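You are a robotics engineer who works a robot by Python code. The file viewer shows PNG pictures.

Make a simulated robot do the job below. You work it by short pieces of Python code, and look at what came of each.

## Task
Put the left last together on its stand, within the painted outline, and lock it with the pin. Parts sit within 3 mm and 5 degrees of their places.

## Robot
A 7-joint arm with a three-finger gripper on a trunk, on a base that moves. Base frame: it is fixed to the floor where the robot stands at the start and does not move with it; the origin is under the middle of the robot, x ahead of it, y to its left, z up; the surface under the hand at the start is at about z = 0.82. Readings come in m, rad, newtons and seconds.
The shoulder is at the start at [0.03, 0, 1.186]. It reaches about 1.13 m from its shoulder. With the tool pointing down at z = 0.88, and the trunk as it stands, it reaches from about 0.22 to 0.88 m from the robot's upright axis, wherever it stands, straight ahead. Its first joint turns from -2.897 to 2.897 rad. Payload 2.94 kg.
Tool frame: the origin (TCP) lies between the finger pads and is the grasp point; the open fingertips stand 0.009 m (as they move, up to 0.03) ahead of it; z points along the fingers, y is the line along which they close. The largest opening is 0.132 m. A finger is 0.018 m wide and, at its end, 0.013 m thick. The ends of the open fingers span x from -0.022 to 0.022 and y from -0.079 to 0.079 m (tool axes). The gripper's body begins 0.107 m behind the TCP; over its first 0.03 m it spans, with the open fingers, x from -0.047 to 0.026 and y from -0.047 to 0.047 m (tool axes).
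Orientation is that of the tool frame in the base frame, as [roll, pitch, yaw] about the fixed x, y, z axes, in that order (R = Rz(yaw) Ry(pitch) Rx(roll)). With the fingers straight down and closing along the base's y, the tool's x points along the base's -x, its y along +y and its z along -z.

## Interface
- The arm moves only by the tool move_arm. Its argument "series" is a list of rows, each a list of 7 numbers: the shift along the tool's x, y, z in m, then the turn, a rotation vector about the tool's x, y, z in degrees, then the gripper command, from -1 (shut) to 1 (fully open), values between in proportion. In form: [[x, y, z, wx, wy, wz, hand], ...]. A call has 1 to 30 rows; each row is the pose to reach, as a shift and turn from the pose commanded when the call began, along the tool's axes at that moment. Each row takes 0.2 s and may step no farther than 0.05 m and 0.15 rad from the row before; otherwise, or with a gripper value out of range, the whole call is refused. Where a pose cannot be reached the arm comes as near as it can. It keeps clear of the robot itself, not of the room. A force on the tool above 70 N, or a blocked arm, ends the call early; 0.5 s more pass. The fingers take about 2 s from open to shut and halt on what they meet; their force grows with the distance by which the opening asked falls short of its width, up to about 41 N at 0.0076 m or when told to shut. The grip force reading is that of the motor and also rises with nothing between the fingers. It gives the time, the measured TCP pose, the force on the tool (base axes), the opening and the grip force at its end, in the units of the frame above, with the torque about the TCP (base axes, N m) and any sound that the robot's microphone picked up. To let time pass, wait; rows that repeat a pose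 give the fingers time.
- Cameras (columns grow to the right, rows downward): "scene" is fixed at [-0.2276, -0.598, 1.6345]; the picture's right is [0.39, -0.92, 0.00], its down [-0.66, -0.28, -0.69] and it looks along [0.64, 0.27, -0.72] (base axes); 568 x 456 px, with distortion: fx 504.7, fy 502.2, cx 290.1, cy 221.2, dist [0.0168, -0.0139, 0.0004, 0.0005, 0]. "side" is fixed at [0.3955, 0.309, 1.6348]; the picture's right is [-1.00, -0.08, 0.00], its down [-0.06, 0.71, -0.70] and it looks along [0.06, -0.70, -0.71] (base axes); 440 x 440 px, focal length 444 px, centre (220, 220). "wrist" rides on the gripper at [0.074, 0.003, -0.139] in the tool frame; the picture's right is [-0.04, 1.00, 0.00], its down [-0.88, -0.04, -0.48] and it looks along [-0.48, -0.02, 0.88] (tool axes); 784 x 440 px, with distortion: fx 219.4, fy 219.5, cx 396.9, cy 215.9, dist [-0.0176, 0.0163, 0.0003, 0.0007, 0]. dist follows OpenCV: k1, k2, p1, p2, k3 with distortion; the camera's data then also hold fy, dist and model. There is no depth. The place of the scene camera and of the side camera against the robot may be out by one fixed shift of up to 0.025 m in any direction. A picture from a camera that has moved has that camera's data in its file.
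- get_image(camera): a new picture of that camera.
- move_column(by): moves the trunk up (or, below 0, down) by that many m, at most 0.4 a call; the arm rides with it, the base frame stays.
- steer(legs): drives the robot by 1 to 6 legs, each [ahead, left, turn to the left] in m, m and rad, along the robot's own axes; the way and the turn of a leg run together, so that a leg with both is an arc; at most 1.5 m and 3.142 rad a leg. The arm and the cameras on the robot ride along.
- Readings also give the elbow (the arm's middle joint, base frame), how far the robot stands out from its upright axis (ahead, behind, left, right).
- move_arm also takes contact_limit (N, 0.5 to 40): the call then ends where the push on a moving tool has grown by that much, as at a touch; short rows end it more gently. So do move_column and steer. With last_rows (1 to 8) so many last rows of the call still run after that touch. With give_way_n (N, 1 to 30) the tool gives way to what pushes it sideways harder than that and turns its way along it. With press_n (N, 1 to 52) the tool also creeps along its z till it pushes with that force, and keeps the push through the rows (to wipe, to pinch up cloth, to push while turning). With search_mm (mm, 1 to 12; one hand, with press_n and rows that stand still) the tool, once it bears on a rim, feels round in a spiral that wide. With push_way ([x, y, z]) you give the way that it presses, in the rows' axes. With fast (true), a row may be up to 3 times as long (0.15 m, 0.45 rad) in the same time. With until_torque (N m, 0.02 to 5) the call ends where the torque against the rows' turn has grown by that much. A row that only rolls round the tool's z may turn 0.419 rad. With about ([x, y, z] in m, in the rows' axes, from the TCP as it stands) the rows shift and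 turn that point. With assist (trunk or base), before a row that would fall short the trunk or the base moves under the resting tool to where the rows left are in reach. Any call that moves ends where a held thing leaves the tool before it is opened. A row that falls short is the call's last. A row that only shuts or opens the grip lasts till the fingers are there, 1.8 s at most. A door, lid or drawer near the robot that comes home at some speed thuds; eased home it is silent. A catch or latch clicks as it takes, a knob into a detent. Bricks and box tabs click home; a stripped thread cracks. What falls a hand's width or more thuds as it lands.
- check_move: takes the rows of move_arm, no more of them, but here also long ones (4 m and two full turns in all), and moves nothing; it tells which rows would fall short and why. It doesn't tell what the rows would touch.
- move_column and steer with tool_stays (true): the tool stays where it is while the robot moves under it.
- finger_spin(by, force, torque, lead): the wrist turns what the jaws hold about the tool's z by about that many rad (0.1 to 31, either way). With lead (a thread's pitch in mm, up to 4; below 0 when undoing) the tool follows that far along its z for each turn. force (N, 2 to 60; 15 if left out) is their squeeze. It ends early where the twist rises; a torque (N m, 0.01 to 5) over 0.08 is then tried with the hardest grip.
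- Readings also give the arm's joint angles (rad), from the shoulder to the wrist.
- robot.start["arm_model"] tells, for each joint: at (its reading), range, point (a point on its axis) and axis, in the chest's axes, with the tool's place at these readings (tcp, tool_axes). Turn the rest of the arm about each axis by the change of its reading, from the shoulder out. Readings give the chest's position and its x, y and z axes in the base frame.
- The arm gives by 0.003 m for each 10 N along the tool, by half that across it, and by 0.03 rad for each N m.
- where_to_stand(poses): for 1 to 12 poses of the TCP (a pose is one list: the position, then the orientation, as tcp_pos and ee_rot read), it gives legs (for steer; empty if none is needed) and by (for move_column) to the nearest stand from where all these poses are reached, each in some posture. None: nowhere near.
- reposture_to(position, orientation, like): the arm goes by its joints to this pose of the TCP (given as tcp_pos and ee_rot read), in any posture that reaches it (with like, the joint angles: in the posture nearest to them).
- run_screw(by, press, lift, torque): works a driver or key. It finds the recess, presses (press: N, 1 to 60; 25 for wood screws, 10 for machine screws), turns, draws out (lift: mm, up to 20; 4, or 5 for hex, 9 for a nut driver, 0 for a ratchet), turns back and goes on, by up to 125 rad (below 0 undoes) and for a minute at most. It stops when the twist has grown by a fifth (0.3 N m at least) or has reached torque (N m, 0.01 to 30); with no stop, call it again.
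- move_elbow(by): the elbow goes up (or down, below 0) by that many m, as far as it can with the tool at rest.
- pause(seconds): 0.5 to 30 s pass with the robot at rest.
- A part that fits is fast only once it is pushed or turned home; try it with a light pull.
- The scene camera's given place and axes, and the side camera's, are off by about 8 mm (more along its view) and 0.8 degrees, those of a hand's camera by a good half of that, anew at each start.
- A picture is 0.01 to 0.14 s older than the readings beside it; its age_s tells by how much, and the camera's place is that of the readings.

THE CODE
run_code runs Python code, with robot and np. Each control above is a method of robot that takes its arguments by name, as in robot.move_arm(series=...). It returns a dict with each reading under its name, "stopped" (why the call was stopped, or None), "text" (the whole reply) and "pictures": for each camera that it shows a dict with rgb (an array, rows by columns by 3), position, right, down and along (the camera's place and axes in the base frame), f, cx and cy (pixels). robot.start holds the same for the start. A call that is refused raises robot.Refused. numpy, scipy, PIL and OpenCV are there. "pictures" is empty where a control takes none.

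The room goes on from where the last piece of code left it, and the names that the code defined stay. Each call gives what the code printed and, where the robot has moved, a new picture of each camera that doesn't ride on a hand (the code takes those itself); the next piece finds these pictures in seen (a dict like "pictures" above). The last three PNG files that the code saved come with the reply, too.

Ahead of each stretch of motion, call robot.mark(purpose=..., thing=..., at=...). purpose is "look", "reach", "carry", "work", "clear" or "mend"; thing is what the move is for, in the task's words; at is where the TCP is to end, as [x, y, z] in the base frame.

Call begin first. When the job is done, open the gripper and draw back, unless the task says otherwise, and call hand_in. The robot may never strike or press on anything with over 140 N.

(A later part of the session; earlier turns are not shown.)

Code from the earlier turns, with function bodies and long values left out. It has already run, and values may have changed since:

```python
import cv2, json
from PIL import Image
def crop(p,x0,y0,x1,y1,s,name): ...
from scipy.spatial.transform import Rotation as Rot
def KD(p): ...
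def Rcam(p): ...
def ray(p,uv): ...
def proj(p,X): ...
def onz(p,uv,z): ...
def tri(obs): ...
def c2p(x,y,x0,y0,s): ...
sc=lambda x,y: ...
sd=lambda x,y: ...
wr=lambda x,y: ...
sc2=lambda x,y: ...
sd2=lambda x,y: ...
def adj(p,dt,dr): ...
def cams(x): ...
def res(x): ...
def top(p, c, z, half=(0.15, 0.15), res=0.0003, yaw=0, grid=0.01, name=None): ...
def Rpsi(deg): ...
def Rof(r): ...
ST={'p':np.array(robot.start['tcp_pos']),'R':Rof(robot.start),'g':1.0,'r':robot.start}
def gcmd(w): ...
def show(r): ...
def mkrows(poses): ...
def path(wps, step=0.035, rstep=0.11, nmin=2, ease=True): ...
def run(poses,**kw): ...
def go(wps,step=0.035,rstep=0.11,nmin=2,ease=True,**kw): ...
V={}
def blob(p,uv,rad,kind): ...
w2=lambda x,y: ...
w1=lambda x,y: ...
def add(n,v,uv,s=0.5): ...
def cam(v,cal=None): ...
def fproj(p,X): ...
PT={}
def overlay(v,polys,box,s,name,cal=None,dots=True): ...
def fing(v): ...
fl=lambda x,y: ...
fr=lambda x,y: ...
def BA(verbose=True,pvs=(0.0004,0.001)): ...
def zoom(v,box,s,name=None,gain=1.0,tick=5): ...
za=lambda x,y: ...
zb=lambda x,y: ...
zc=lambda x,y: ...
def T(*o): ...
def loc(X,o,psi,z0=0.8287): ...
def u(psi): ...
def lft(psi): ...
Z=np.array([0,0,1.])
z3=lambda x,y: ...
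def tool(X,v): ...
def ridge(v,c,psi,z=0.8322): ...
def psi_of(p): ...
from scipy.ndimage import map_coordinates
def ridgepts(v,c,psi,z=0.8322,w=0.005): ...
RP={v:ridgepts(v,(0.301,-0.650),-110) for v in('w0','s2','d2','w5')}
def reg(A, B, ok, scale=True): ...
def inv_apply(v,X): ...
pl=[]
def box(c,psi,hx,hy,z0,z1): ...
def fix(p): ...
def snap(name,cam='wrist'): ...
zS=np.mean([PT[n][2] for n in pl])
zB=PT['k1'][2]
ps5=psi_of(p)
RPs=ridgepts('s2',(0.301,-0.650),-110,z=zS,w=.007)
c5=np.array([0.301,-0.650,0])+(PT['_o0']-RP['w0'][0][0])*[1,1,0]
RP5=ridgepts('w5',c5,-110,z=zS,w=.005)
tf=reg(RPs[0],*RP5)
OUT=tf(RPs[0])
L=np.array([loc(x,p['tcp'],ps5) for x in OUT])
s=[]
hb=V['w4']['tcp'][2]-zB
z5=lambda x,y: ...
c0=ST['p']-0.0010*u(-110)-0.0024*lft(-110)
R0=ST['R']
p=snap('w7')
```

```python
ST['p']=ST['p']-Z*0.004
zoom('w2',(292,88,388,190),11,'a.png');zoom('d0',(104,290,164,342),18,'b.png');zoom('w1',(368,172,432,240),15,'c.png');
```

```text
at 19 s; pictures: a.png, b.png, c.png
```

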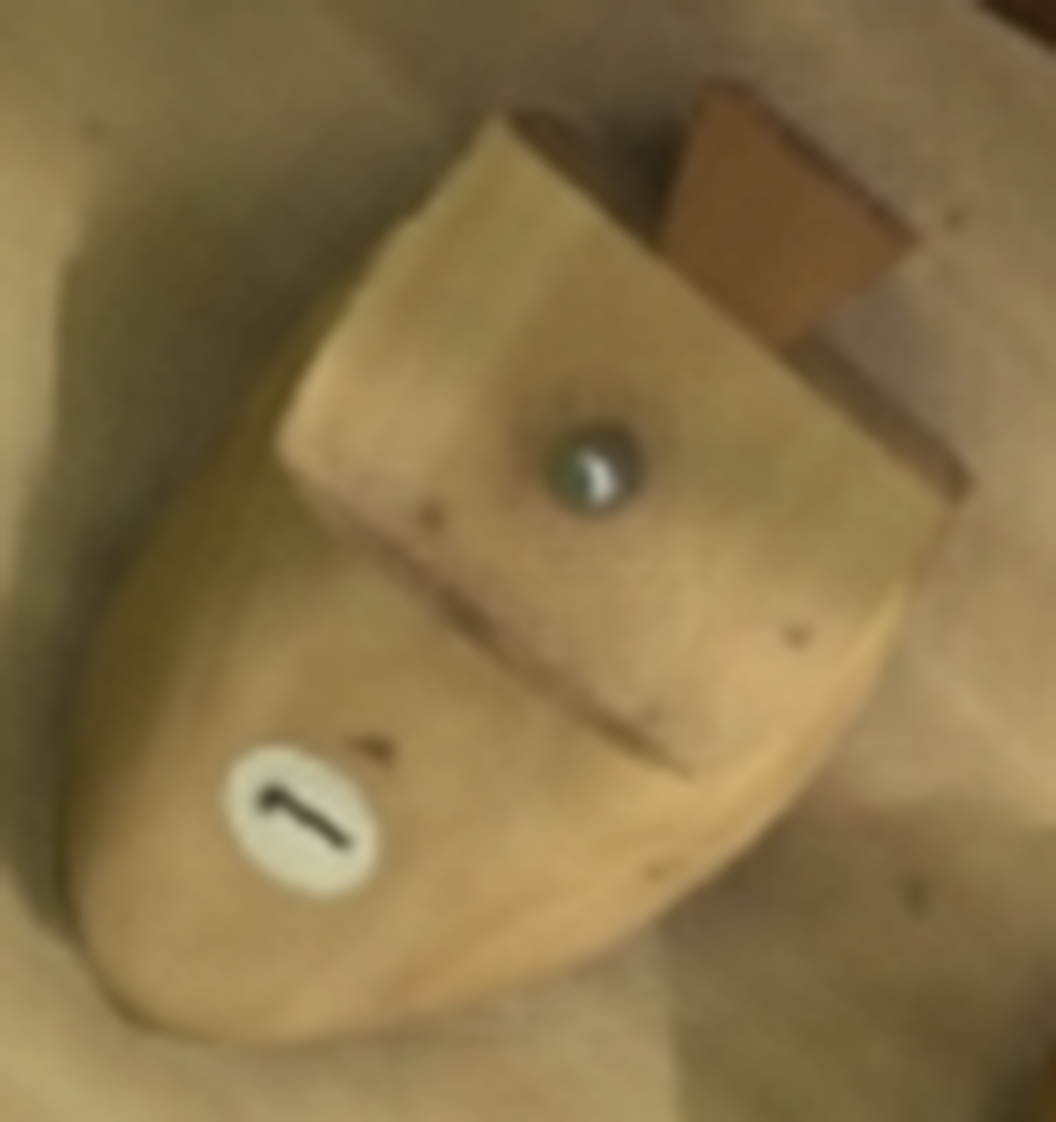

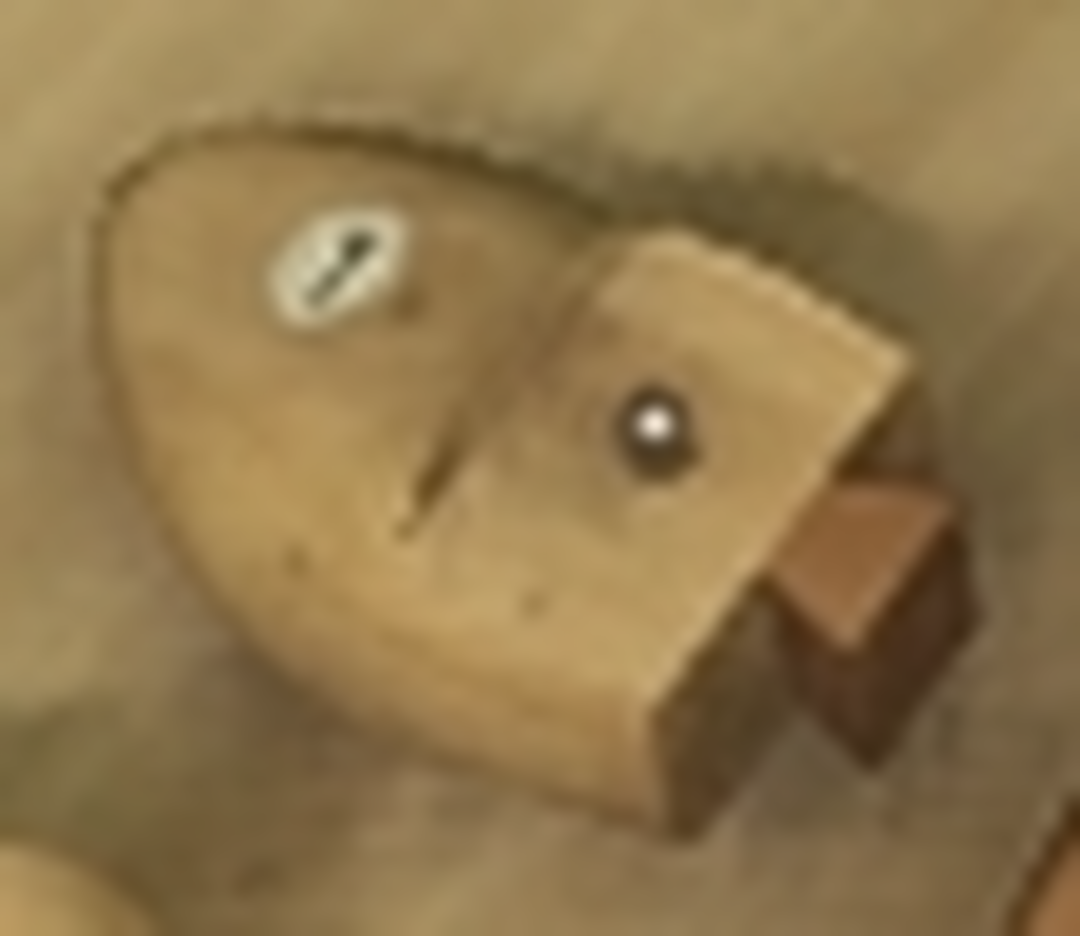

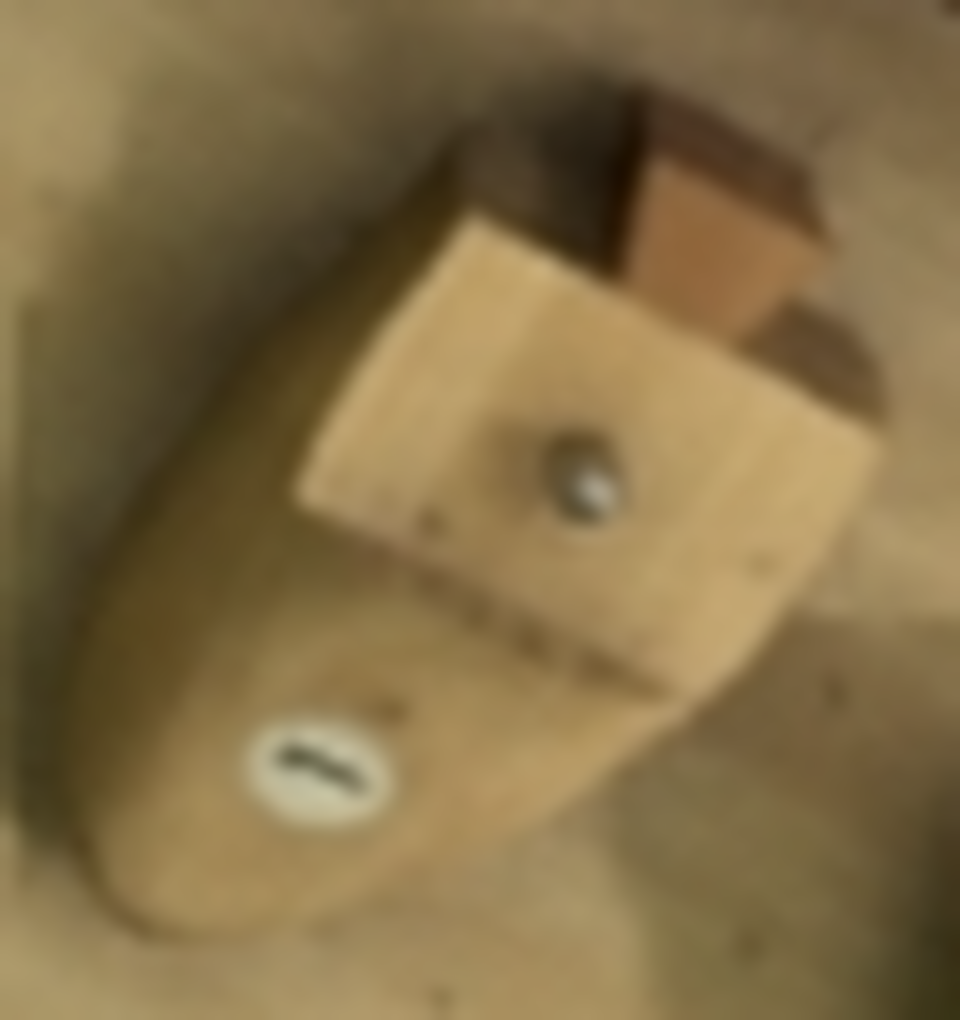

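```python
fa=lambda x,y:c2p(x,y,292,88,11);fb=lambda x,y:c2p(x,y,104,290,18);fc=lambda x,y:c2p(x,y,368,172,15)
F={}
F['fR']=T(('w2',fa(498,114)),('d0',fb(918,355)),('w1',fc(470,208)))
F['fL']=T(('w2',fa(955,505)),('d0',fb(648,712)),('w1',fc(886,437)))
F['tR']=T(('w2',fa(712,82)),('d0',fb(955,497)),('w1',fc(655,155)))
F['tL']=T(('w2',fa(915,243)),('d0',fb(848,652)),('w1',fc(828,250)))
F['tRb']=T(('d0',fb(982,618)),('w1',fc(640,88)))
F['tLb']=T(('d0',fb(875,772)),('w1',fc(805,178)))
F['kn1']=T(('w2',fa(795,634)),('d0',fb(534,602)),('w1',fc(756,563)),('w3',wr(620,89)))
F['kn2']=T(('w2',fa(430,516)),('w1',fc(431,522)),('w3',wr(462,7)))
F['stL']=T(('w2',fa(697,778)),('d0',fb(398,542)),('w3',wr(585,150)))
F['stR']=T(('w2',fa(275,447)),('w1',fc(295,497)))
F['dow']=PT['Ldowel'];F['lab']=PT['Llabel']
e=F['fL']-F['fR'];psiF=np.degrees(np.arctan2(e[1],e[0]))-90;fO=(F['fL']+F['fR'])/2;print(psiF,fO)
for n in F: print(n,loc(F[n],fO,psiF,zB))
# outline in the frame of the heel's front face
p=V['w7'];Lo=np.array([loc(x,p['tcp'],psi_of(p)) for x in OUT])[:,:2]-[48.5,1.7]
ims=[]
for v,h in(('w2',.010),('w1',.010),('w3',.028)):
    im=top(cam(v),fO+.045*u(psiF),zB+h,half=(.075,.047),res=.0002,yaw=np.radians(psiF)).copy()
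    q=np.c_[(47-Lo[:,1])/.2,(75+45-Lo[:,0])/.2];cv2.polylines(im,[q.astype(np.int32)],True,(255,255,255),1);ims.append(im)
Image.fromarray(np.hstack(ims)).save('a.png')
```

```text
[ 0.5722 -0.17    0.8596] [[-0.5, -0.3], [-0.0, 0.1], [0.2, 0.1]]
[ 0.5923 -0.1234  0.8585] [[-0.5, 0.1], [0.2, 0.1], [0.2, 0.1]]
[ 0.5645 -0.1525  0.8595] [[-0.3, -0.1], [0.1, 0.1], [0.1, 0.1]]
[ 0.5722 -0.1329  0.8585] [[-0.9, 0.5], [0.2, 0.1], [0.5, -0.1]]
[ 0.5645 -0.1524  0.8355] [[-0.3, -0.1], [0.1, -0.5]]
[ 0.5729 -0.133   0.8339] [[-0.3, -0.1], [0.1, -0.4]]
[ 0.6078 -0.1347  0.8595] [[-0.2, 0.0], [-0.1, 0.2], [0.1, 0.0], [-0.8, -0.7]]
[ 0.6072 -0.1697  0.8595] [[0.1, -0.1], [0.0, -0.0], [-0.3, 0.2]]
[ 0.6238 -0.1403  0.8604] [[0.2, 0.1], [0.1, 0.1], [-1.0, -0.1]]
[ 0.6052 -0.1841  0.8609] [[-0.2, 0.1], [0.1, -0.1]]
-23.35333771741101 [ 0.5823 -0.1467  0.859 ]
fR [ -0.     -25.3465  32.2875]
fL [ 0.     25.3465 31.1643]
tR [-14.049  -12.3603  32.1886]
tL [-14.6723   8.7097  31.1523]
tRb [-14.0069 -12.2864   8.2098]
tLb [-14.0386   8.8736   6.6207]
kn1 [18.6939 21.0991 32.1978]
kn2 [ 31.9678 -11.2349  32.1782]
stL [35.5982 22.3012 33.1134]
stR [ 35.9258 -25.2763  33.644 ]
dow [17.5634 -1.2691 39.1043]
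lab [65.7243 -5.5377 29.5691]
at 19 s; pictures: a.png
```

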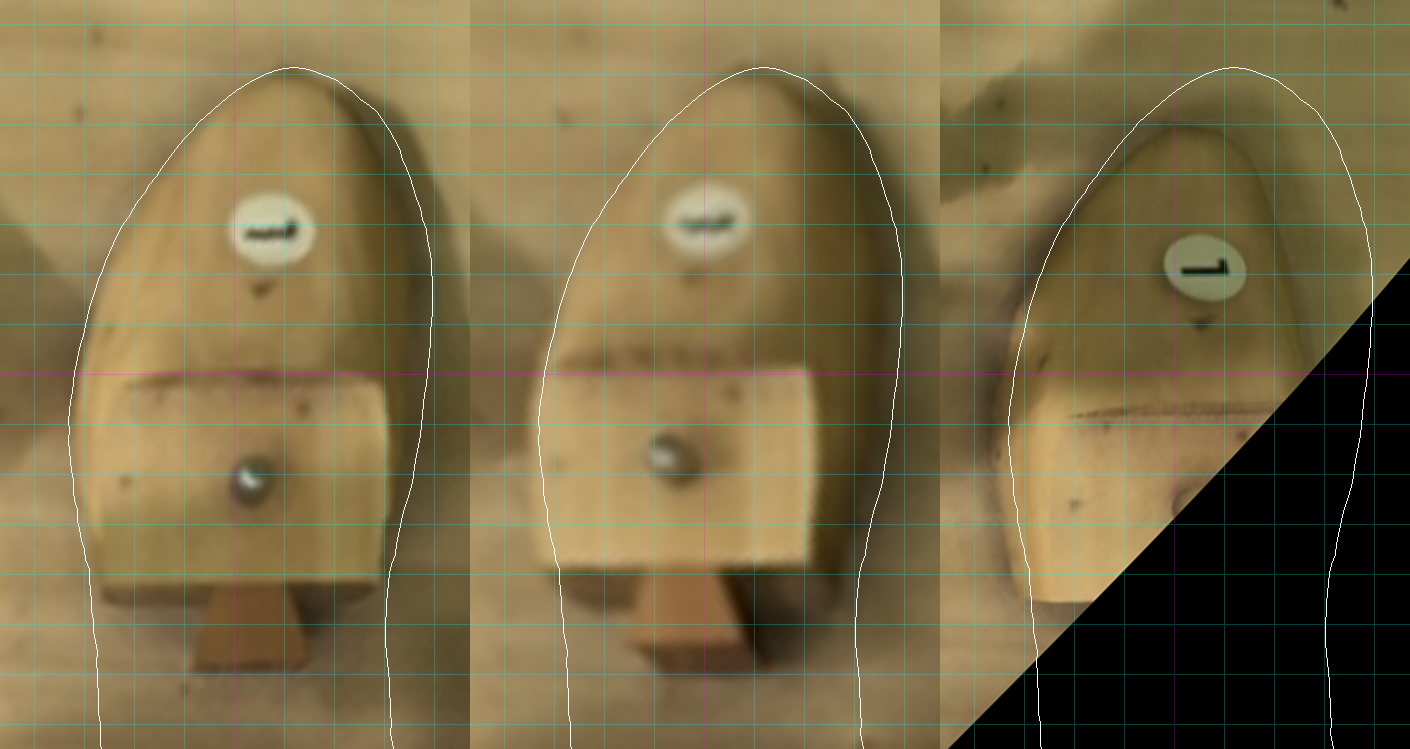

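```python
fp=Lo[Lo[:,0]>-2]
for th in range(-14,3,2):
    n=lft(th)[:2];t=u(th)[:2];d=fp@n;i,j=d.argmax(),d.argmin()
    il=d>d.max()-.3;ir=d<d.min()+.3
    print(th,round(d.max()-d.min(),1),'L',np.round([(fp[il]@t).min(),(fp[il]@t).max()],0),'R',np.round([(fp[ir]@t).min(),(fp[ir]@t).max()],0),'mid',round((d.max()+d.min())/2,1))
def on_tool_y(v,uv,y):
    c=cam(v);p=V[v];o=(c['position']-p['tcp'])@p['Rt'];d=ray(c,uv)@p['Rt'];return (o+d*(y-o[1])/d[1])*1000
for uv,y in[(z3(184,565),-.043),(z3(207,692),-.043),(z3(878,432),.043),(z3(868,570),.043),(z3(862,632),.043),(z3(853,745),.043)]: print(on_tool_y('w3',uv,y))
```

```text
-14 71.9 L [36. 54.] R [7. 7.] mid 6.4
-12 70.7 L [36. 49.] R [ 6. 40.] mid 5.5
-10 70.5 L [35. 43.] R [27. 41.] mid 4.3
-8 70.4 L [31. 44.] R [34. 40.] mid 3.0
-6 70.4 L [32. 44.] R [37. 57.] mid 1.6
-4 71.0 L [29. 41.] R [46. 62.] mid 0.1
-2 71.9 L [29. 39.] R [51. 65.] mid -1.5
0 72.7 L [30. 38.] R [56. 68.] mid -3.2
2 73.7 L [27. 37.] R [56. 69.] mid -4.8
[  9.7149 -43.      24.6373]
[ -8.2775 -43.      24.6583]
[21.9144 43.     26.4128]
[ 4.1264 43.     25.8532]
[-4.7802 43.     26.2908]
[-21.7486  43.      26.1531]
at 19 s; pictures: none, as the robot has not moved
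```

```python
psiG=psiF-8;gF=fO+.038*u(psiG)+.003*lft(psiG);gF[2]=zB+.0355;print(gF,psiG)
robot.mark(purpose='clear',thing='heel part of the last',at=(ST['p']+Z*.07).tolist())
p0=ST['p'].copy();R0=ST['R']
r=run([(p0+Z*.003,R0,gcmd(.066)),(p0+Z*.003,R0,gcmd(.08))])
```

```text
[ 0.6163 -0.1639  0.8628] -31.35333771741101
t 19.6 tcp [ 0.3159 -0.6035  0.8659] psi -110.33 zaxis [ 0.0004 -0.0001 -1.    ] F [0.0, 0.0, 0.6] T [-0.05, -0.01, 0.01] w 0.0799 gf 0.3 stopped None
at 20 s; pictures: scene, side
```

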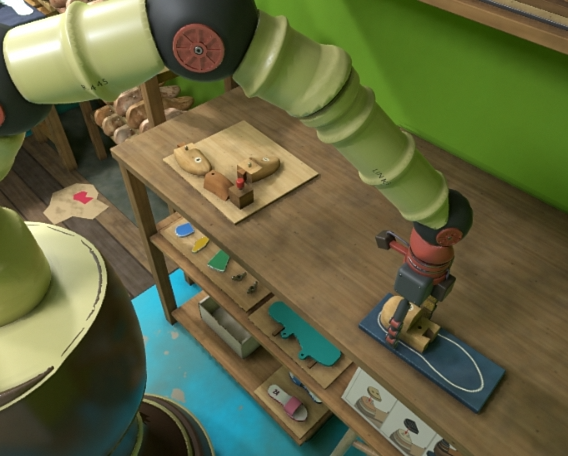

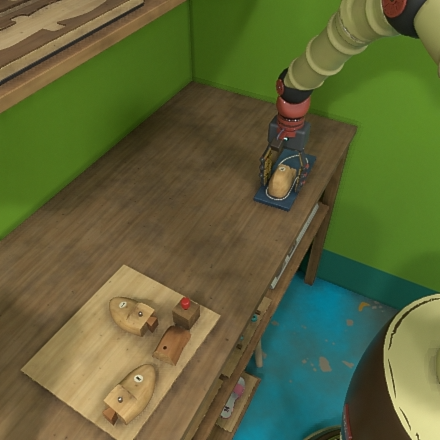

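```python
p=snap('w8')
def rebase(p,w=0.7):
    ST['p']=w*p['tcp']+(1-w)*np.array(ST['r']['tcp_pos'])
    ST['R']=Rot.from_matrix([p['Rt'],Rof(ST['r']),ST['R']]).mean().as_matrix()
rebase(p);p0=ST['p'].copy()
robot.mark(purpose='reach',thing='left forepart of the last',at=gF.tolist())
ps=path([(p0+Z*.045,Rpsi(-110),gcmd(.085)),(p0+Z*.095+[.02,.03,0],Rpsi(-105),gcmd(.095)),(gF+Z*.085+[-.025,-.04,0],Rpsi(psiG-6),gcmd(.1)),(gF+Z*.04,Rpsi(psiG),gcmd(.1)),(gF,Rpsi(psiG),gcmd(.1))],step=.033,rstep=.12)
print(len(ps));r=run(ps)
p=snap('w9');crop(p,0,0,784,440,2,'b.png');top(cam('w9'),p['tcp'],zB+.032,half=(.08,.06),res=.00015,yaw=np.radians(psi_of(p)),name='a.png');
```

```text
w8 cam tcp [ 0.3154 -0.6049  0.8652] psi -110.20 z [ 0.0015  0.001  -1.    ]
24
t 25.0 tcp [ 0.6154 -0.1639  0.8651] psi -31.20 zaxis [-0.0035  0.004  -1.    ] F [-0.4, 0.3, -0.1] T [0.02, -0.02, 0.02] w 0.0995 gf 0.1 stopped None
w9 cam tcp [ 0.6155 -0.1628  0.8631] psi -31.14 z [-0.0023  0.0024 -1.    ]
at 25 s; pictures: scene, side, b.png, a.png
```

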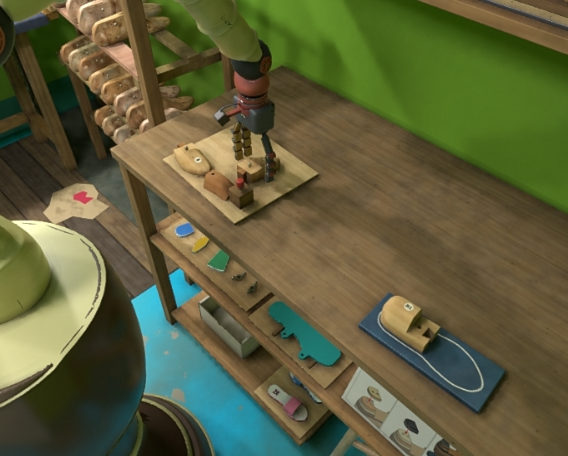

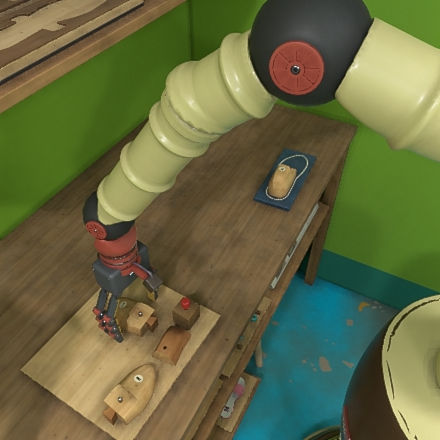

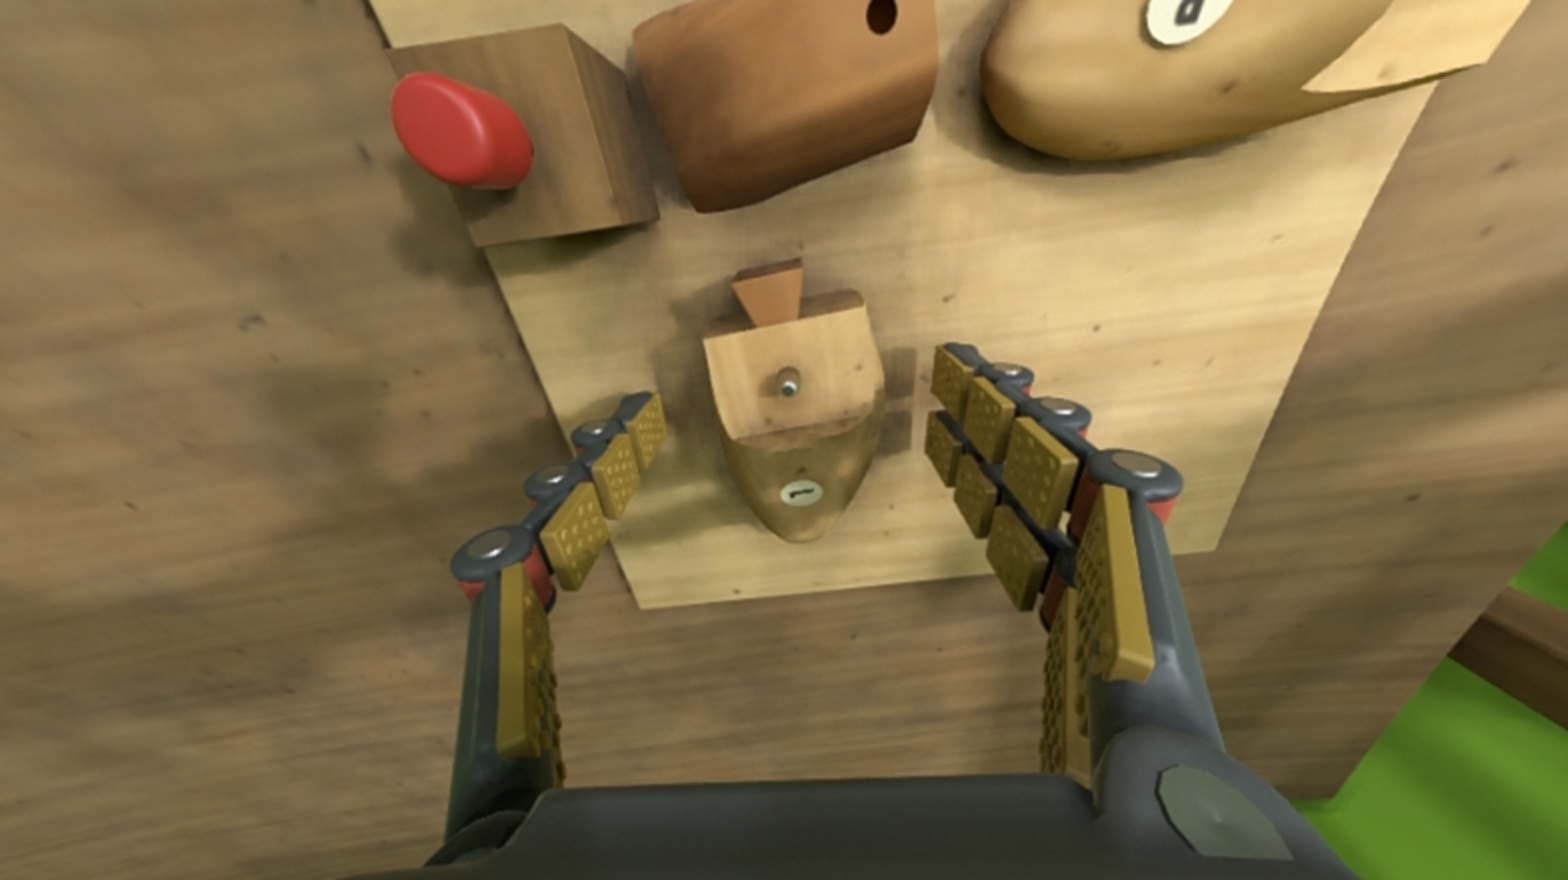

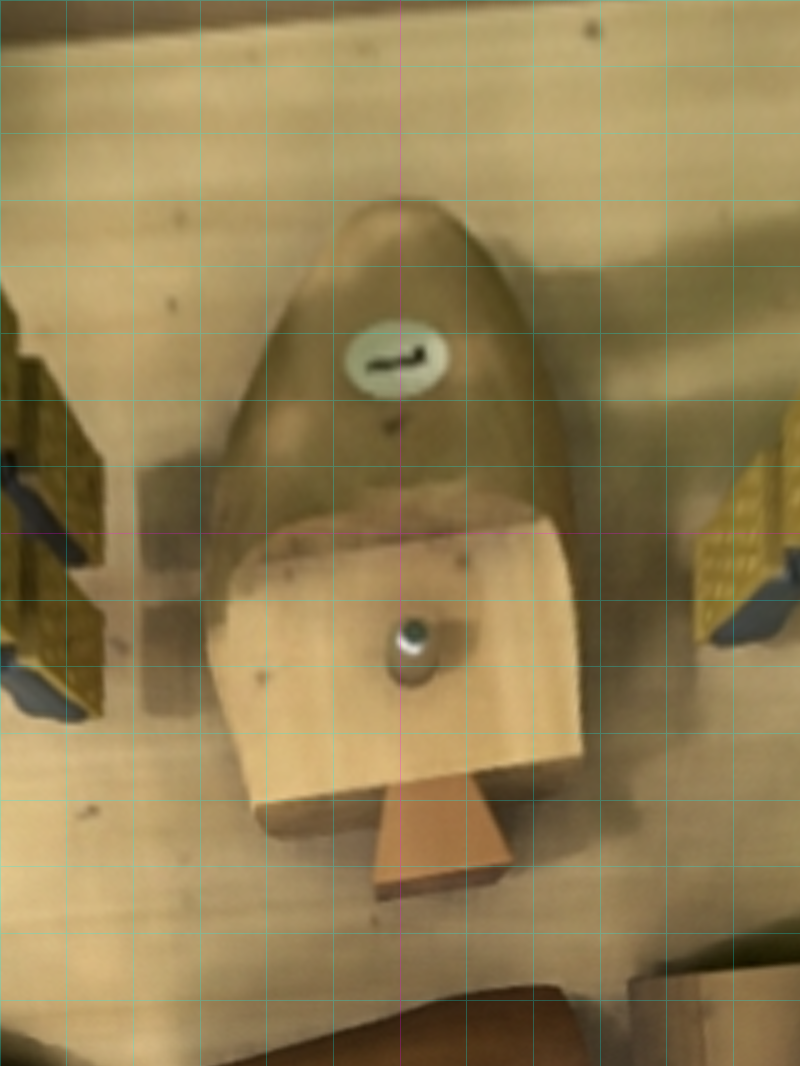

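```python
V['s9']=dict(seen['scene']);V['d9']=dict(seen['side'])
g1=ST['p']+0.0006*lft(psiG)
r=run([(g1,ST['R'],gcmd(0.08)),(g1,ST['R'],gcmd(0.055)),(g1,ST['R'],-1)])
p=snap('w10');zoom('w10',(320,110,480,290),6,'b.png');top(cam('w10'),p['tcp'],zB+.032,half=(.08,.06),res=.00015,yaw=np.radians(psi_of(p)),name='a.png');
```

```text
t 26.8 tcp [ 0.6161 -0.1622  0.864 ] psi -31.09 zaxis [-0.0054  0.0026 -1.    ] F [-0.4, -0.4, 0.0] T [-0.05, 0.04, 0.0] w 0.0642 gf 36.4 stopped None
w10 cam tcp [ 0.6155 -0.1621  0.8625] psi -31.12 z [-0.0063  0.0048 -1.    ]
at 27 s; pictures: scene, side, b.png, a.png
```

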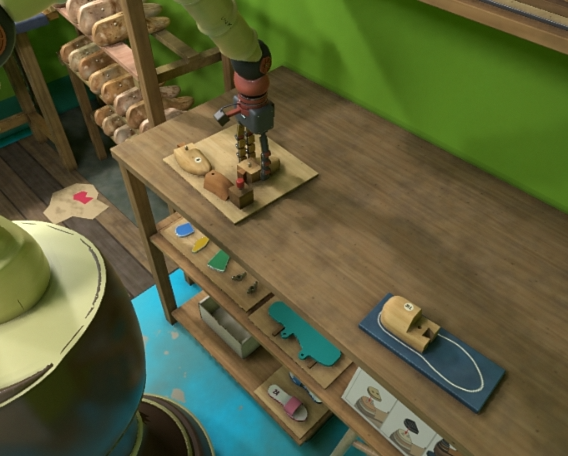

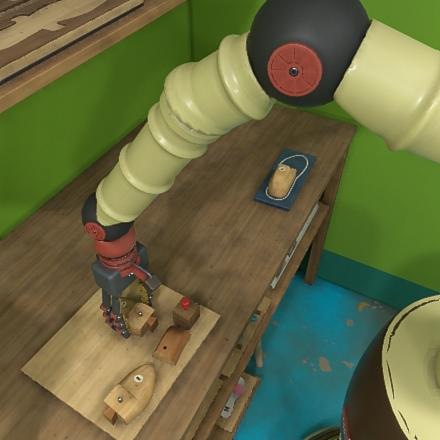

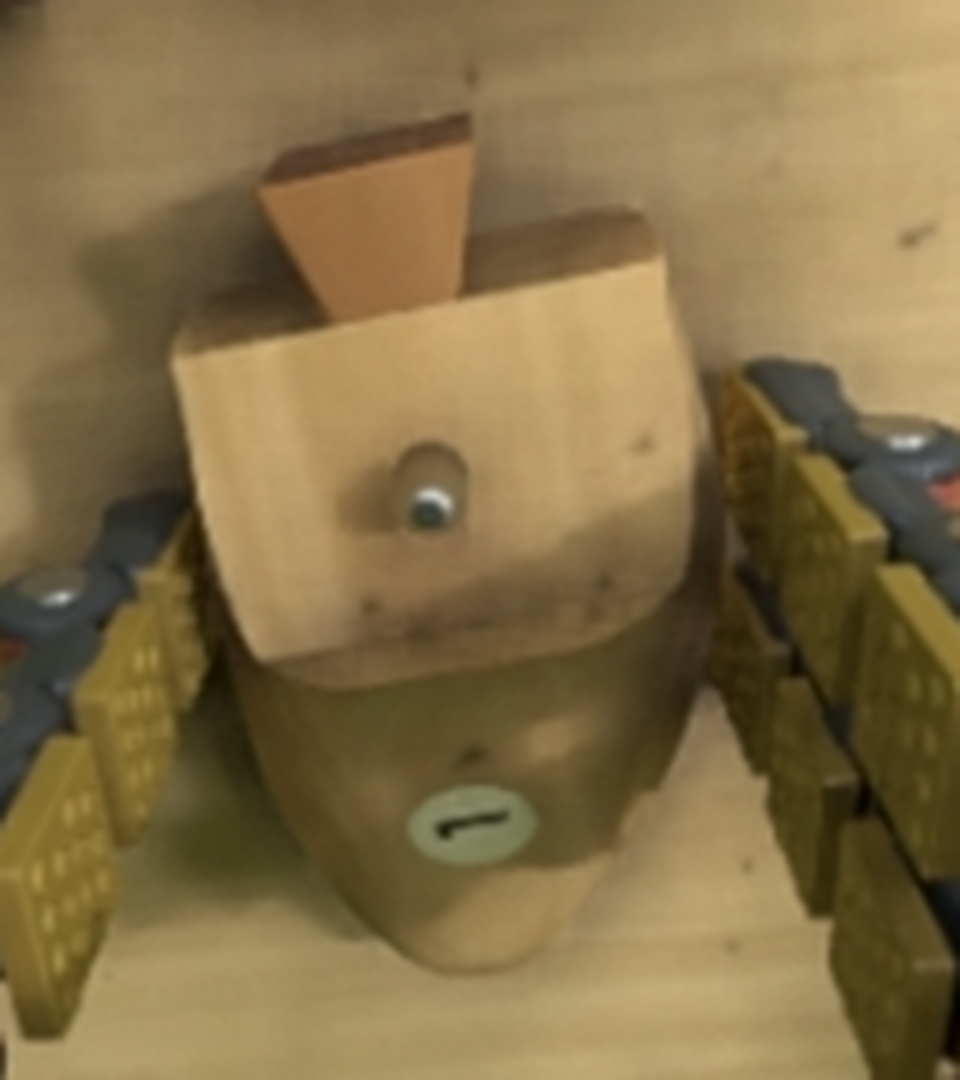

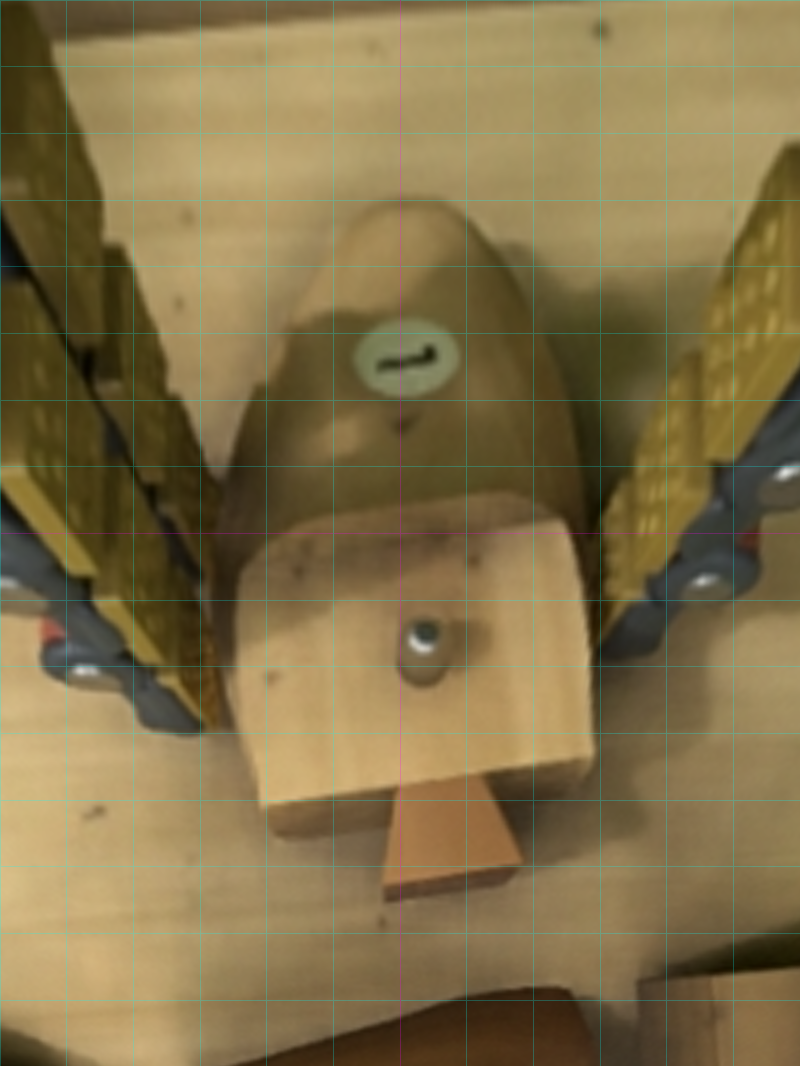

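```python
g10=lambda x,y:c2p(x,y,320,110,6)
def edgefit(v,a,b,z,w=0.0012,n=25,trim=0.12,ch=None):
    # refine a straight edge between 3D points a,b on plane z; returns point, direction
    p=cam(v);g=p['rgb'].astype(float);a=np.r_[a[:2],z];b=np.r_[b[:2],z];t=(b-a)/np.linalg.norm(b-a);nn=np.array([-t[1],t[0],0]);tt=np.linspace(-w,w,41);Q=[]
    for s in np.linspace(trim,1-trim,n):
        X=a+(b-a)*s+tt[:,None]*nn;uv=fproj(p,X)
        f=np.stack([map_coordinates(g[...,k],[uv[:,1],uv[:,0]],order=3) for k in range(3)],1)
        d=f[-4:].mean(0)-f[:4].mean(0);gr=np.clip(np.gradient(f@d),0,None);wv=np.clip(gr-0.4*gr.max(),0,None)
        Q.append(a+(b-a)*s+nn*(wv*tt).sum()/max(wv.sum(),1e-9))
    Q=np.array(Q);c=Q.mean(0);d=np.linalg.svd(Q-c)[2][0];d*=np.sign(d@t)
    rs=(Q-c)@np.array([-d[1],d[0],0]);k=np.abs(rs)<max(2*rs.std(),5e-5);Q=Q[k];c=Q.mean(0);d=np.linalg.svd(Q-c)[2][0];d*=np.sign(d@t)
    return c,d,((Q-c)@np.array([-d[1],d[0],0])).std()
def isect(l1,l2):
    s=np.linalg.solve(np.c_[l1[1][:2],-l2[1][:2]],(l2[0]-l1[0])[:2]);return l1[0]+s[0]*l1[1]
def ang(d): return np.degrees(np.arctan2(d[1],d[0]))
def foremeas(v,z):
    c=cam(v);q={n:onz(c,g10(*uv),z) for n,uv in dict(fR=(174,360),fL=(664,256),tR=(259,187),tL=(474,139),nR=(331,324),nL=(458,298)).items()}
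    rear=edgefit(v,q['fR'],q['fL'],z,n=40,trim=.04);sR=edgefit(v,q['nR'],q['tR'],z);sL=edgefit(v,q['nL'],q['tL'],z);en=edgefit(v,q['tR'],q['tL'],z)
    nR,nL,tR,tL=isect(rear,sR),isect(rear,sL),isect(en,sR),isect(en,sL)
    o=(nR+nL)/2;ps=ang(rear[1])-90
    print('fore psi',ps,ang(en[1])-90,'res',rear[2],sR[2],sL[2],en[2]);print([loc(x,o,ps)[:2].round(1).tolist() for x in(nR,nL,tR,tL,q['fR'],q['fL'])])
    return o,ps
oF,psF=foremeas('w10',zB+.032);p=V['w10'];print(oF,psF-psi_of(p),tool(oF,'w10'))
dow=onz(cam('w10'),g10(430,482),zB+.032);print('dowel base',loc(dow,oF,psF))
RF_t=p['Rt'].T@Rot.from_euler('z',psF,degrees=True).as_matrix();oF_t=(oF-p['tcp'])@p['Rt']
zoom('w8',(350,225,450,285),10,'a.png');zoom('s9',(378,290,448,358),14,'b.png');
```

```text
fore psi -22.547449231821417 -21.854254175490084 res 4.6160975046404624e-05 5.6575816849431946e-05 6.745679630870325e-05 3.709406558089728e-05
[[-0.0, -6.4], [-0.0, 6.4], [-14.3, -10.7], [-14.6, 11.0], [0.2, -23.2], [-0.3, 27.2]]
[ 0.5809 -0.1481  0.8593] 8.571852661446133 [36.8451 -5.9083  3.5024]
dowel base [18.3722 -0.3339 30.5999]
at 27 s; pictures: a.png, b.png
```

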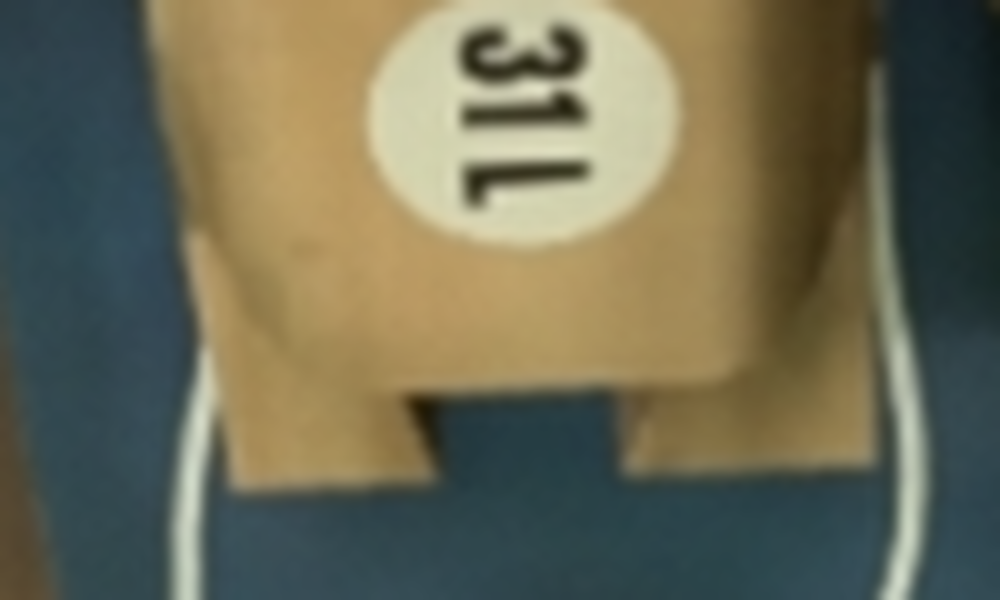

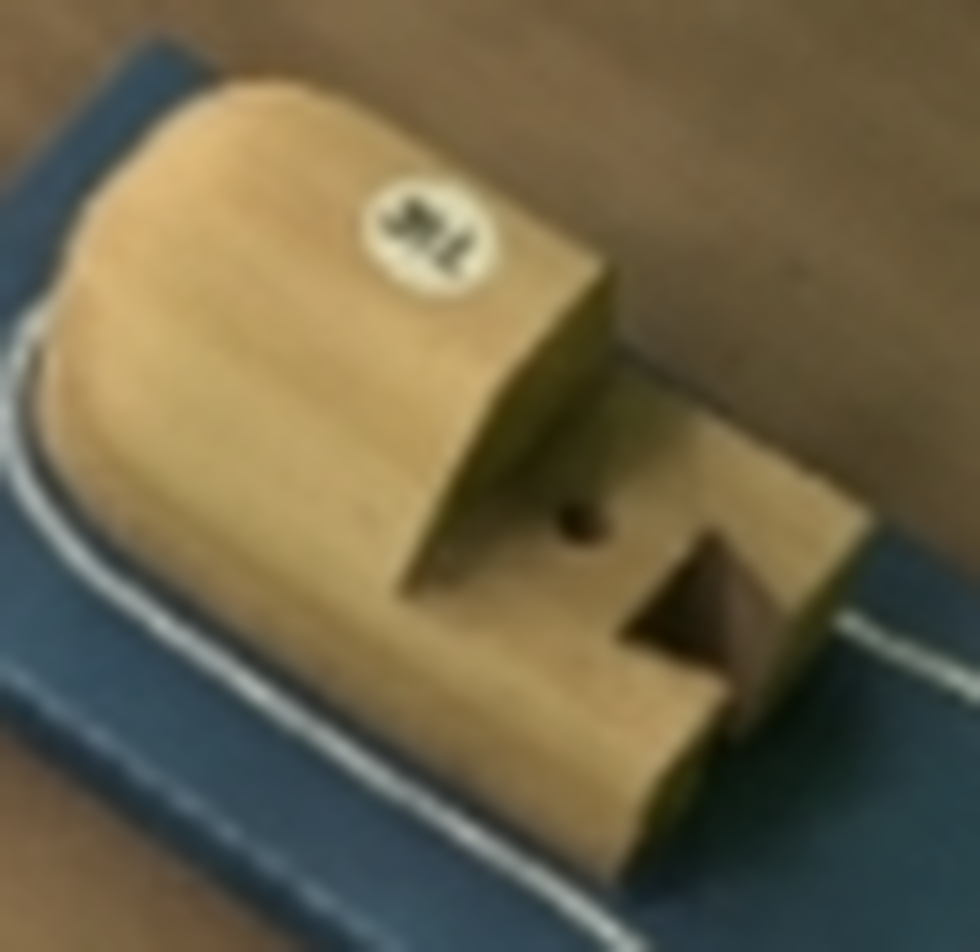

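```python
g8=lambda x,y:c2p(x,y,350,225,10);g9=lambda x,y:c2p(x,y,378,290,14)
H={}
H['hR']=T(('w8',g8(231,494)),('s9',g9(730,683)));H['hL']=T(('w8',g8(877,467)),('s9',g9(876,512)))
zL=0.8652
H={n:onz(cam('w8'),g8(*uv),zL) for n,uv in dict(hR=(231,494),hL=(877,467),mR=(440,486),mL=(620,476)).items()}
l1=edgefit('w8',H['hR'],H['mR'],zL);l2=edgefit('w8',H['mL'],H['hL'],zL)
psH=ang(l2[0]-l1[0])-90;oH=(H['mR']+H['mL'])/2;print(psH,oH,np.linalg.norm(H['hR']-H['hL']),np.linalg.norm(H['mR']-H['mL']))
def tool_for(o,ps,R_t,o_t):
    R=Rot.from_euler('z',ps,degrees=True).as_matrix()@R_t.T;return o-R@o_t,R
pT,RT=tool_for(oH+.0007*u(psH),psH,RF_t,oF_t);print(pT,RT[:,2])
robot.mark(purpose='carry',thing='left forepart of the last',at=pT.tolist())
rebase(V['w10']);p0=ST['p'].copy();R0=ST['R']
ps=path([(p0+Z*.045,R0,-1),(p0+Z*.095+[-.015,-.03,0],Rpsi(-36),-1),(pT+Z*.095+[.035,.035,0],Rpsi(-113),-1),(pT+Z*.042,RT,-1)],step=.033,rstep=.12)
print(len(ps));r=run(ps)
p=snap('w11');zoom('w11',(320,50,480,290),5,'b.png');top(cam('w11'),oH,zL,half=(.06,.05),res=.00012,yaw=np.radians(psH),name='a.png');
```

```text
[ 0.2839 -0.6423  0.8733] [[5.8, 5.1], [-3.1, 1.1]]
[ 0.325  -0.6594  0.8658] [[-0.2, -0.1], [0.1, -0.1]]
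-110.65139531171513 [ 0.2999 -0.6507  0.8652] 0.0498988301947588 0.013911089976693826
[ 0.2868 -0.6864  0.8684] [ 0.0046  0.0065 -1.    ]
25
t 32.4 tcp [ 0.2857 -0.6854  0.9098] psi -119.21 zaxis [ 0.0051  0.0017 -1.    ] F [0.9, 0.5, -1.1] T [0.03, 0.01, -0.03] w 0.0642 gf 36.1 stopped None
w11 cam tcp [ 0.2859 -0.6864  0.9111] psi -119.13 z [ 0.0078  0.0043 -1.    ]
at 32 s; pictures: scene, side, b.png, a.png
```

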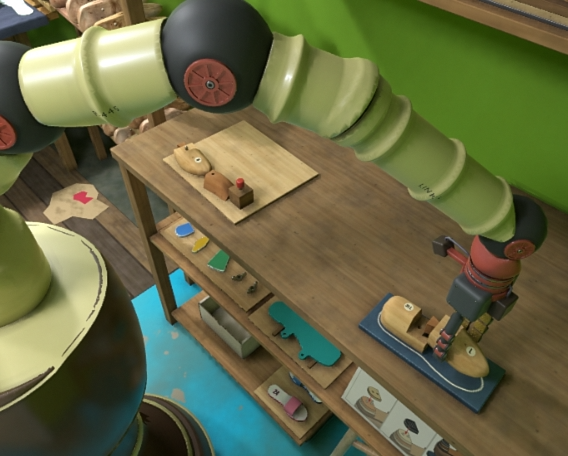

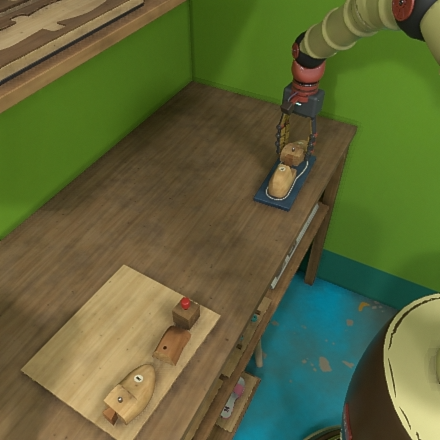

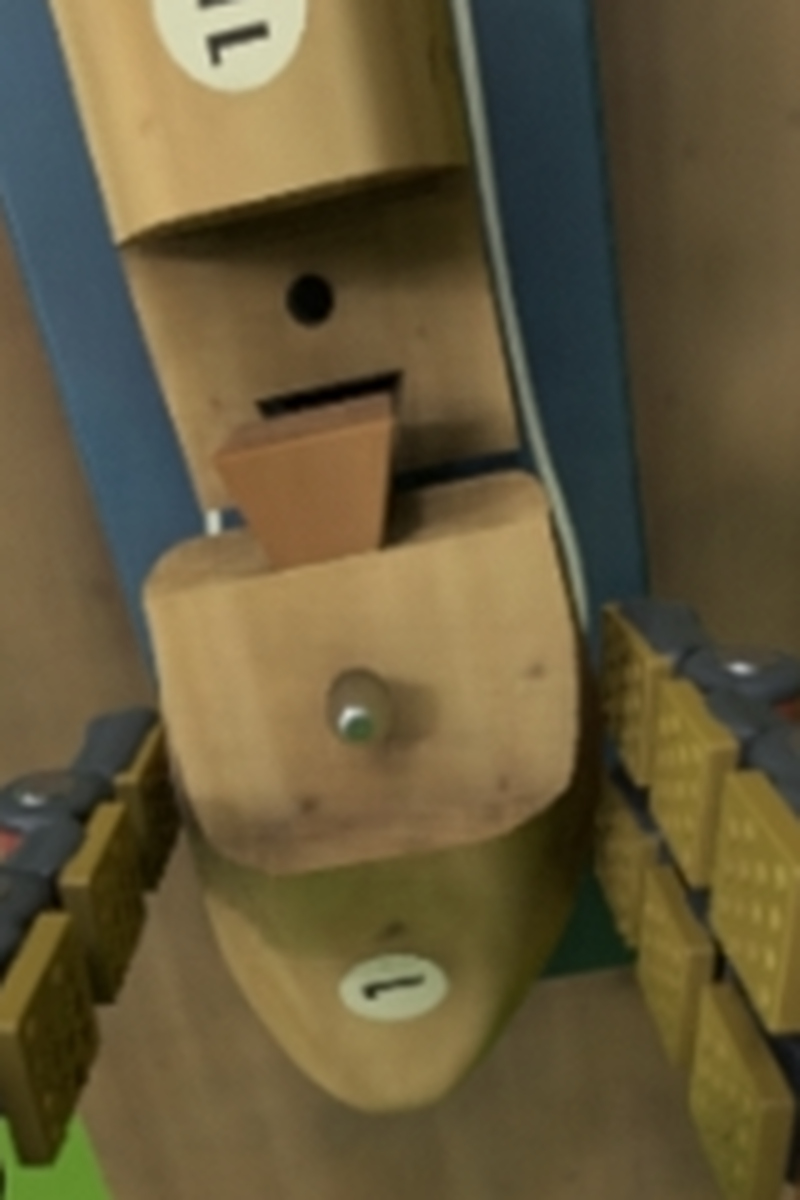

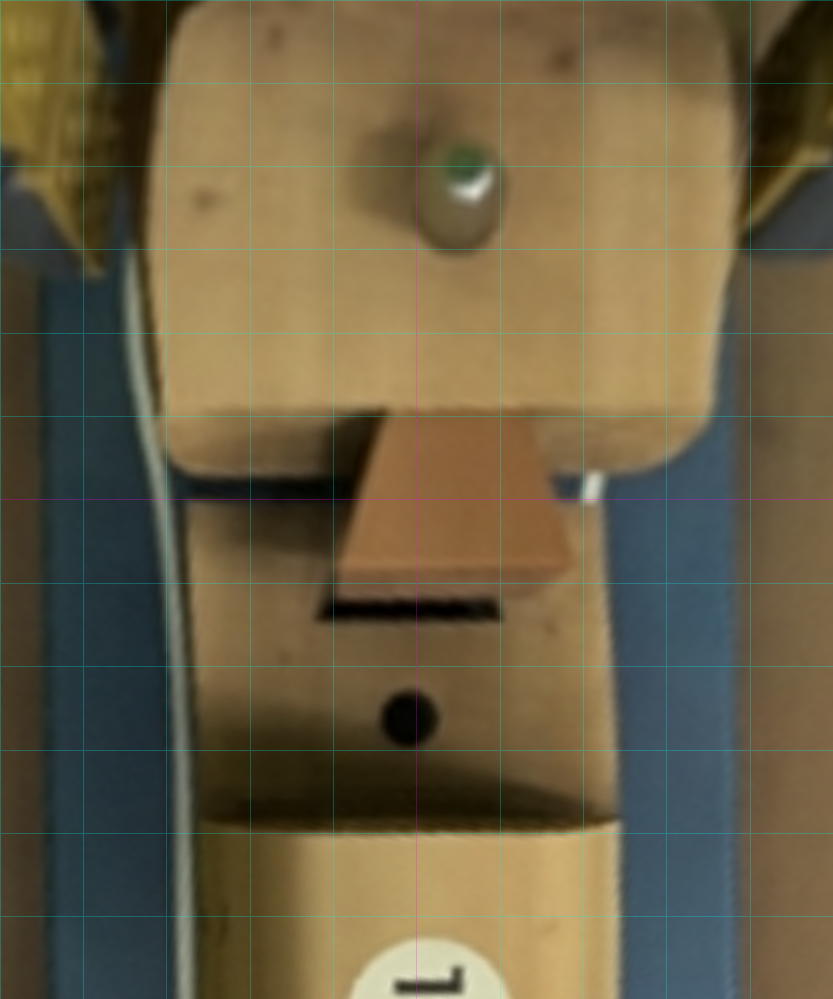

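```python
p=V['w11'];zL=0.864
zt=(p['tcp']+p['Rt']@oF_t)[2]
oF1,psF1=foremeas('w11',zt);print('in tool',tool(oF1,'w11'),psF1-psi_of(p),'part up axis',(p['Rt']@RF_t)[:,2])
def rect2w(x,y,c,psi,half,res,z): return np.r_[c[:2],z]+(half[0]-(y+.5)*res)*u(psi)+(half[1]-(x+.5)*res)*lft(psi)
def rp(x,y): return onz(cam('w11'),fproj(cam('w11'),rect2w(x,y,oH,psH,(.06,.05),.00012,0.8652))[0],zL)
lb=edgefit('w11',rp(503,621),rp(318,621),zL);lf=edgefit('w11',rp(340,502),rp(188,502),zL);lf2=edgefit('w11',rp(582,502),rp(556,502),zL,trim=.25)
lw=edgefit('w11',rp(615,822),rp(205,822),zL,w=.002)
eL=edgefit('w11',rp(186,505),rp(190,600),zL,w=.001);eR=edgefit('w11',rp(603,505),rp(608,600),zL,w=.001)
hb_=blob(V['w11'],fproj(cam('w11'),rp(409,718))[0],8,'dark');holeH=onz(cam('w11'),hb_,zL)
print(ang(lb[1])-90,ang(lf[1])-90,ang(lf[0]-lf2[0])-90)
for n,X in dict(back=lb[0],front=lf[0],front2=lf2[0],cR=rp(503,621),cL=rp(318,621),hole=holeH,hL=isect(eL,lf),hR=isect(eR,lf)).items(): print(n,loc(X,oF1,psF1,zL))
```

```text
fore psi -110.52923976330291 -109.68561751554506 res 0.00011644665574186749 0.0001062766844708187 5.463553992293094e-05 4.064543246230998e-05
[[-0.0, -6.4], [-0.0, 6.4], [-14.3, -10.9], [-14.6, 10.8], [0.2, -23.0], [-0.2, 27.4]]
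in tool [36.875  -6.0875  3.5018] 8.599111971963254 part up axis [-0.0032  0.0021  1.    ]
-110.79211373035145 -110.51719543411974 -110.49163782642951
back [-15.375    2.0568   0.    ]
front [-0.8986 19.5286  0.    ]
front2 [ -0.8743 -17.449    0.    ]
cR [-15.4539  -9.4436   0.    ]
cL [-15.4063  12.9086   0.    ]
hole [-28.438    2.4625   0.    ]
hL [-0.9006 28.8796  0.    ]
hR [ -0.8899 -21.5669   0.    ]
at 32 s; pictures: none, as the robot has not moved
```

```python
c0=ST['p']+0.0017*lft(psF1)-0.0002*u(psF1);R0=ST['R']
r=run([(c0-Z*.005,R0,-1),(c0-Z*.009,R0,-1)])
p=snap('w12');top(cam('w12'),oH,zL,half=(.06,.05),res=.00012,yaw=np.radians(psH),name='a.png');
slot={'cR':rp(503,621),'cL':rp(318,621),'hole':holeH,'fa':rp(340,502),'fb':rp(188,502)}
def slotmeas(v):
    p=V[v];zt=(p['tcp']+p['Rt']@oF_t)[2];o,ps=foremeas(v,zt);print('in tool',tool(o,v),ps-psi_of(p),'up',(p['Rt']@RF_t)[:,2],'height',zt-zL)
    h=onz(cam(v),blob(V[v],fproj(cam(v),slot['hole'])[0],9,'dark'),zL);d=h-slot['hole']
    lb=edgefit(v,slot['cR']+d,slot['cL']+d,zL,w=.0008)
    print('hole',loc(h,o,ps,zL),'back',loc(lb[0],o,ps,zL),ang(lb[1])-90)
    return o,ps
o,ps_=slotmeas('w12')
```

```text
t 33.9 tcp [ 0.2879 -0.6872  0.9023] psi -119.04 zaxis [ 0.0048  0.0053 -1.    ] F [0.2, 0.5, 0.0] T [0.01, 0.01, -0.04] w 0.0642 gf 36.2 stopped None
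w12 cam tcp [ 0.2878 -0.6864  0.9019] psi -119.14 z [ 0.008   0.0055 -1.    ]
fore psi -110.63951669386813 -109.84987786843917 res 0.00010378366689427439 6.548213994093226e-05 2.9096171073240996e-05 4.190603026919325e-05
[[-0.0, -6.4], [-0.0, 6.4], [-14.3, -10.9], [-14.6, 11.0], [0.2, -22.9], [-0.2, 27.5]]
in tool [36.8434 -6.1466  3.5014] 8.503493554617137 up [-0.0034  0.0009  1.    ] height 0.03473930496470512
hole [-29.4899   1.0177   0.    ] back [-15.7923   0.3126   0.    ] -110.58942585703
at 34 s; pictures: scene, side, a.png
```

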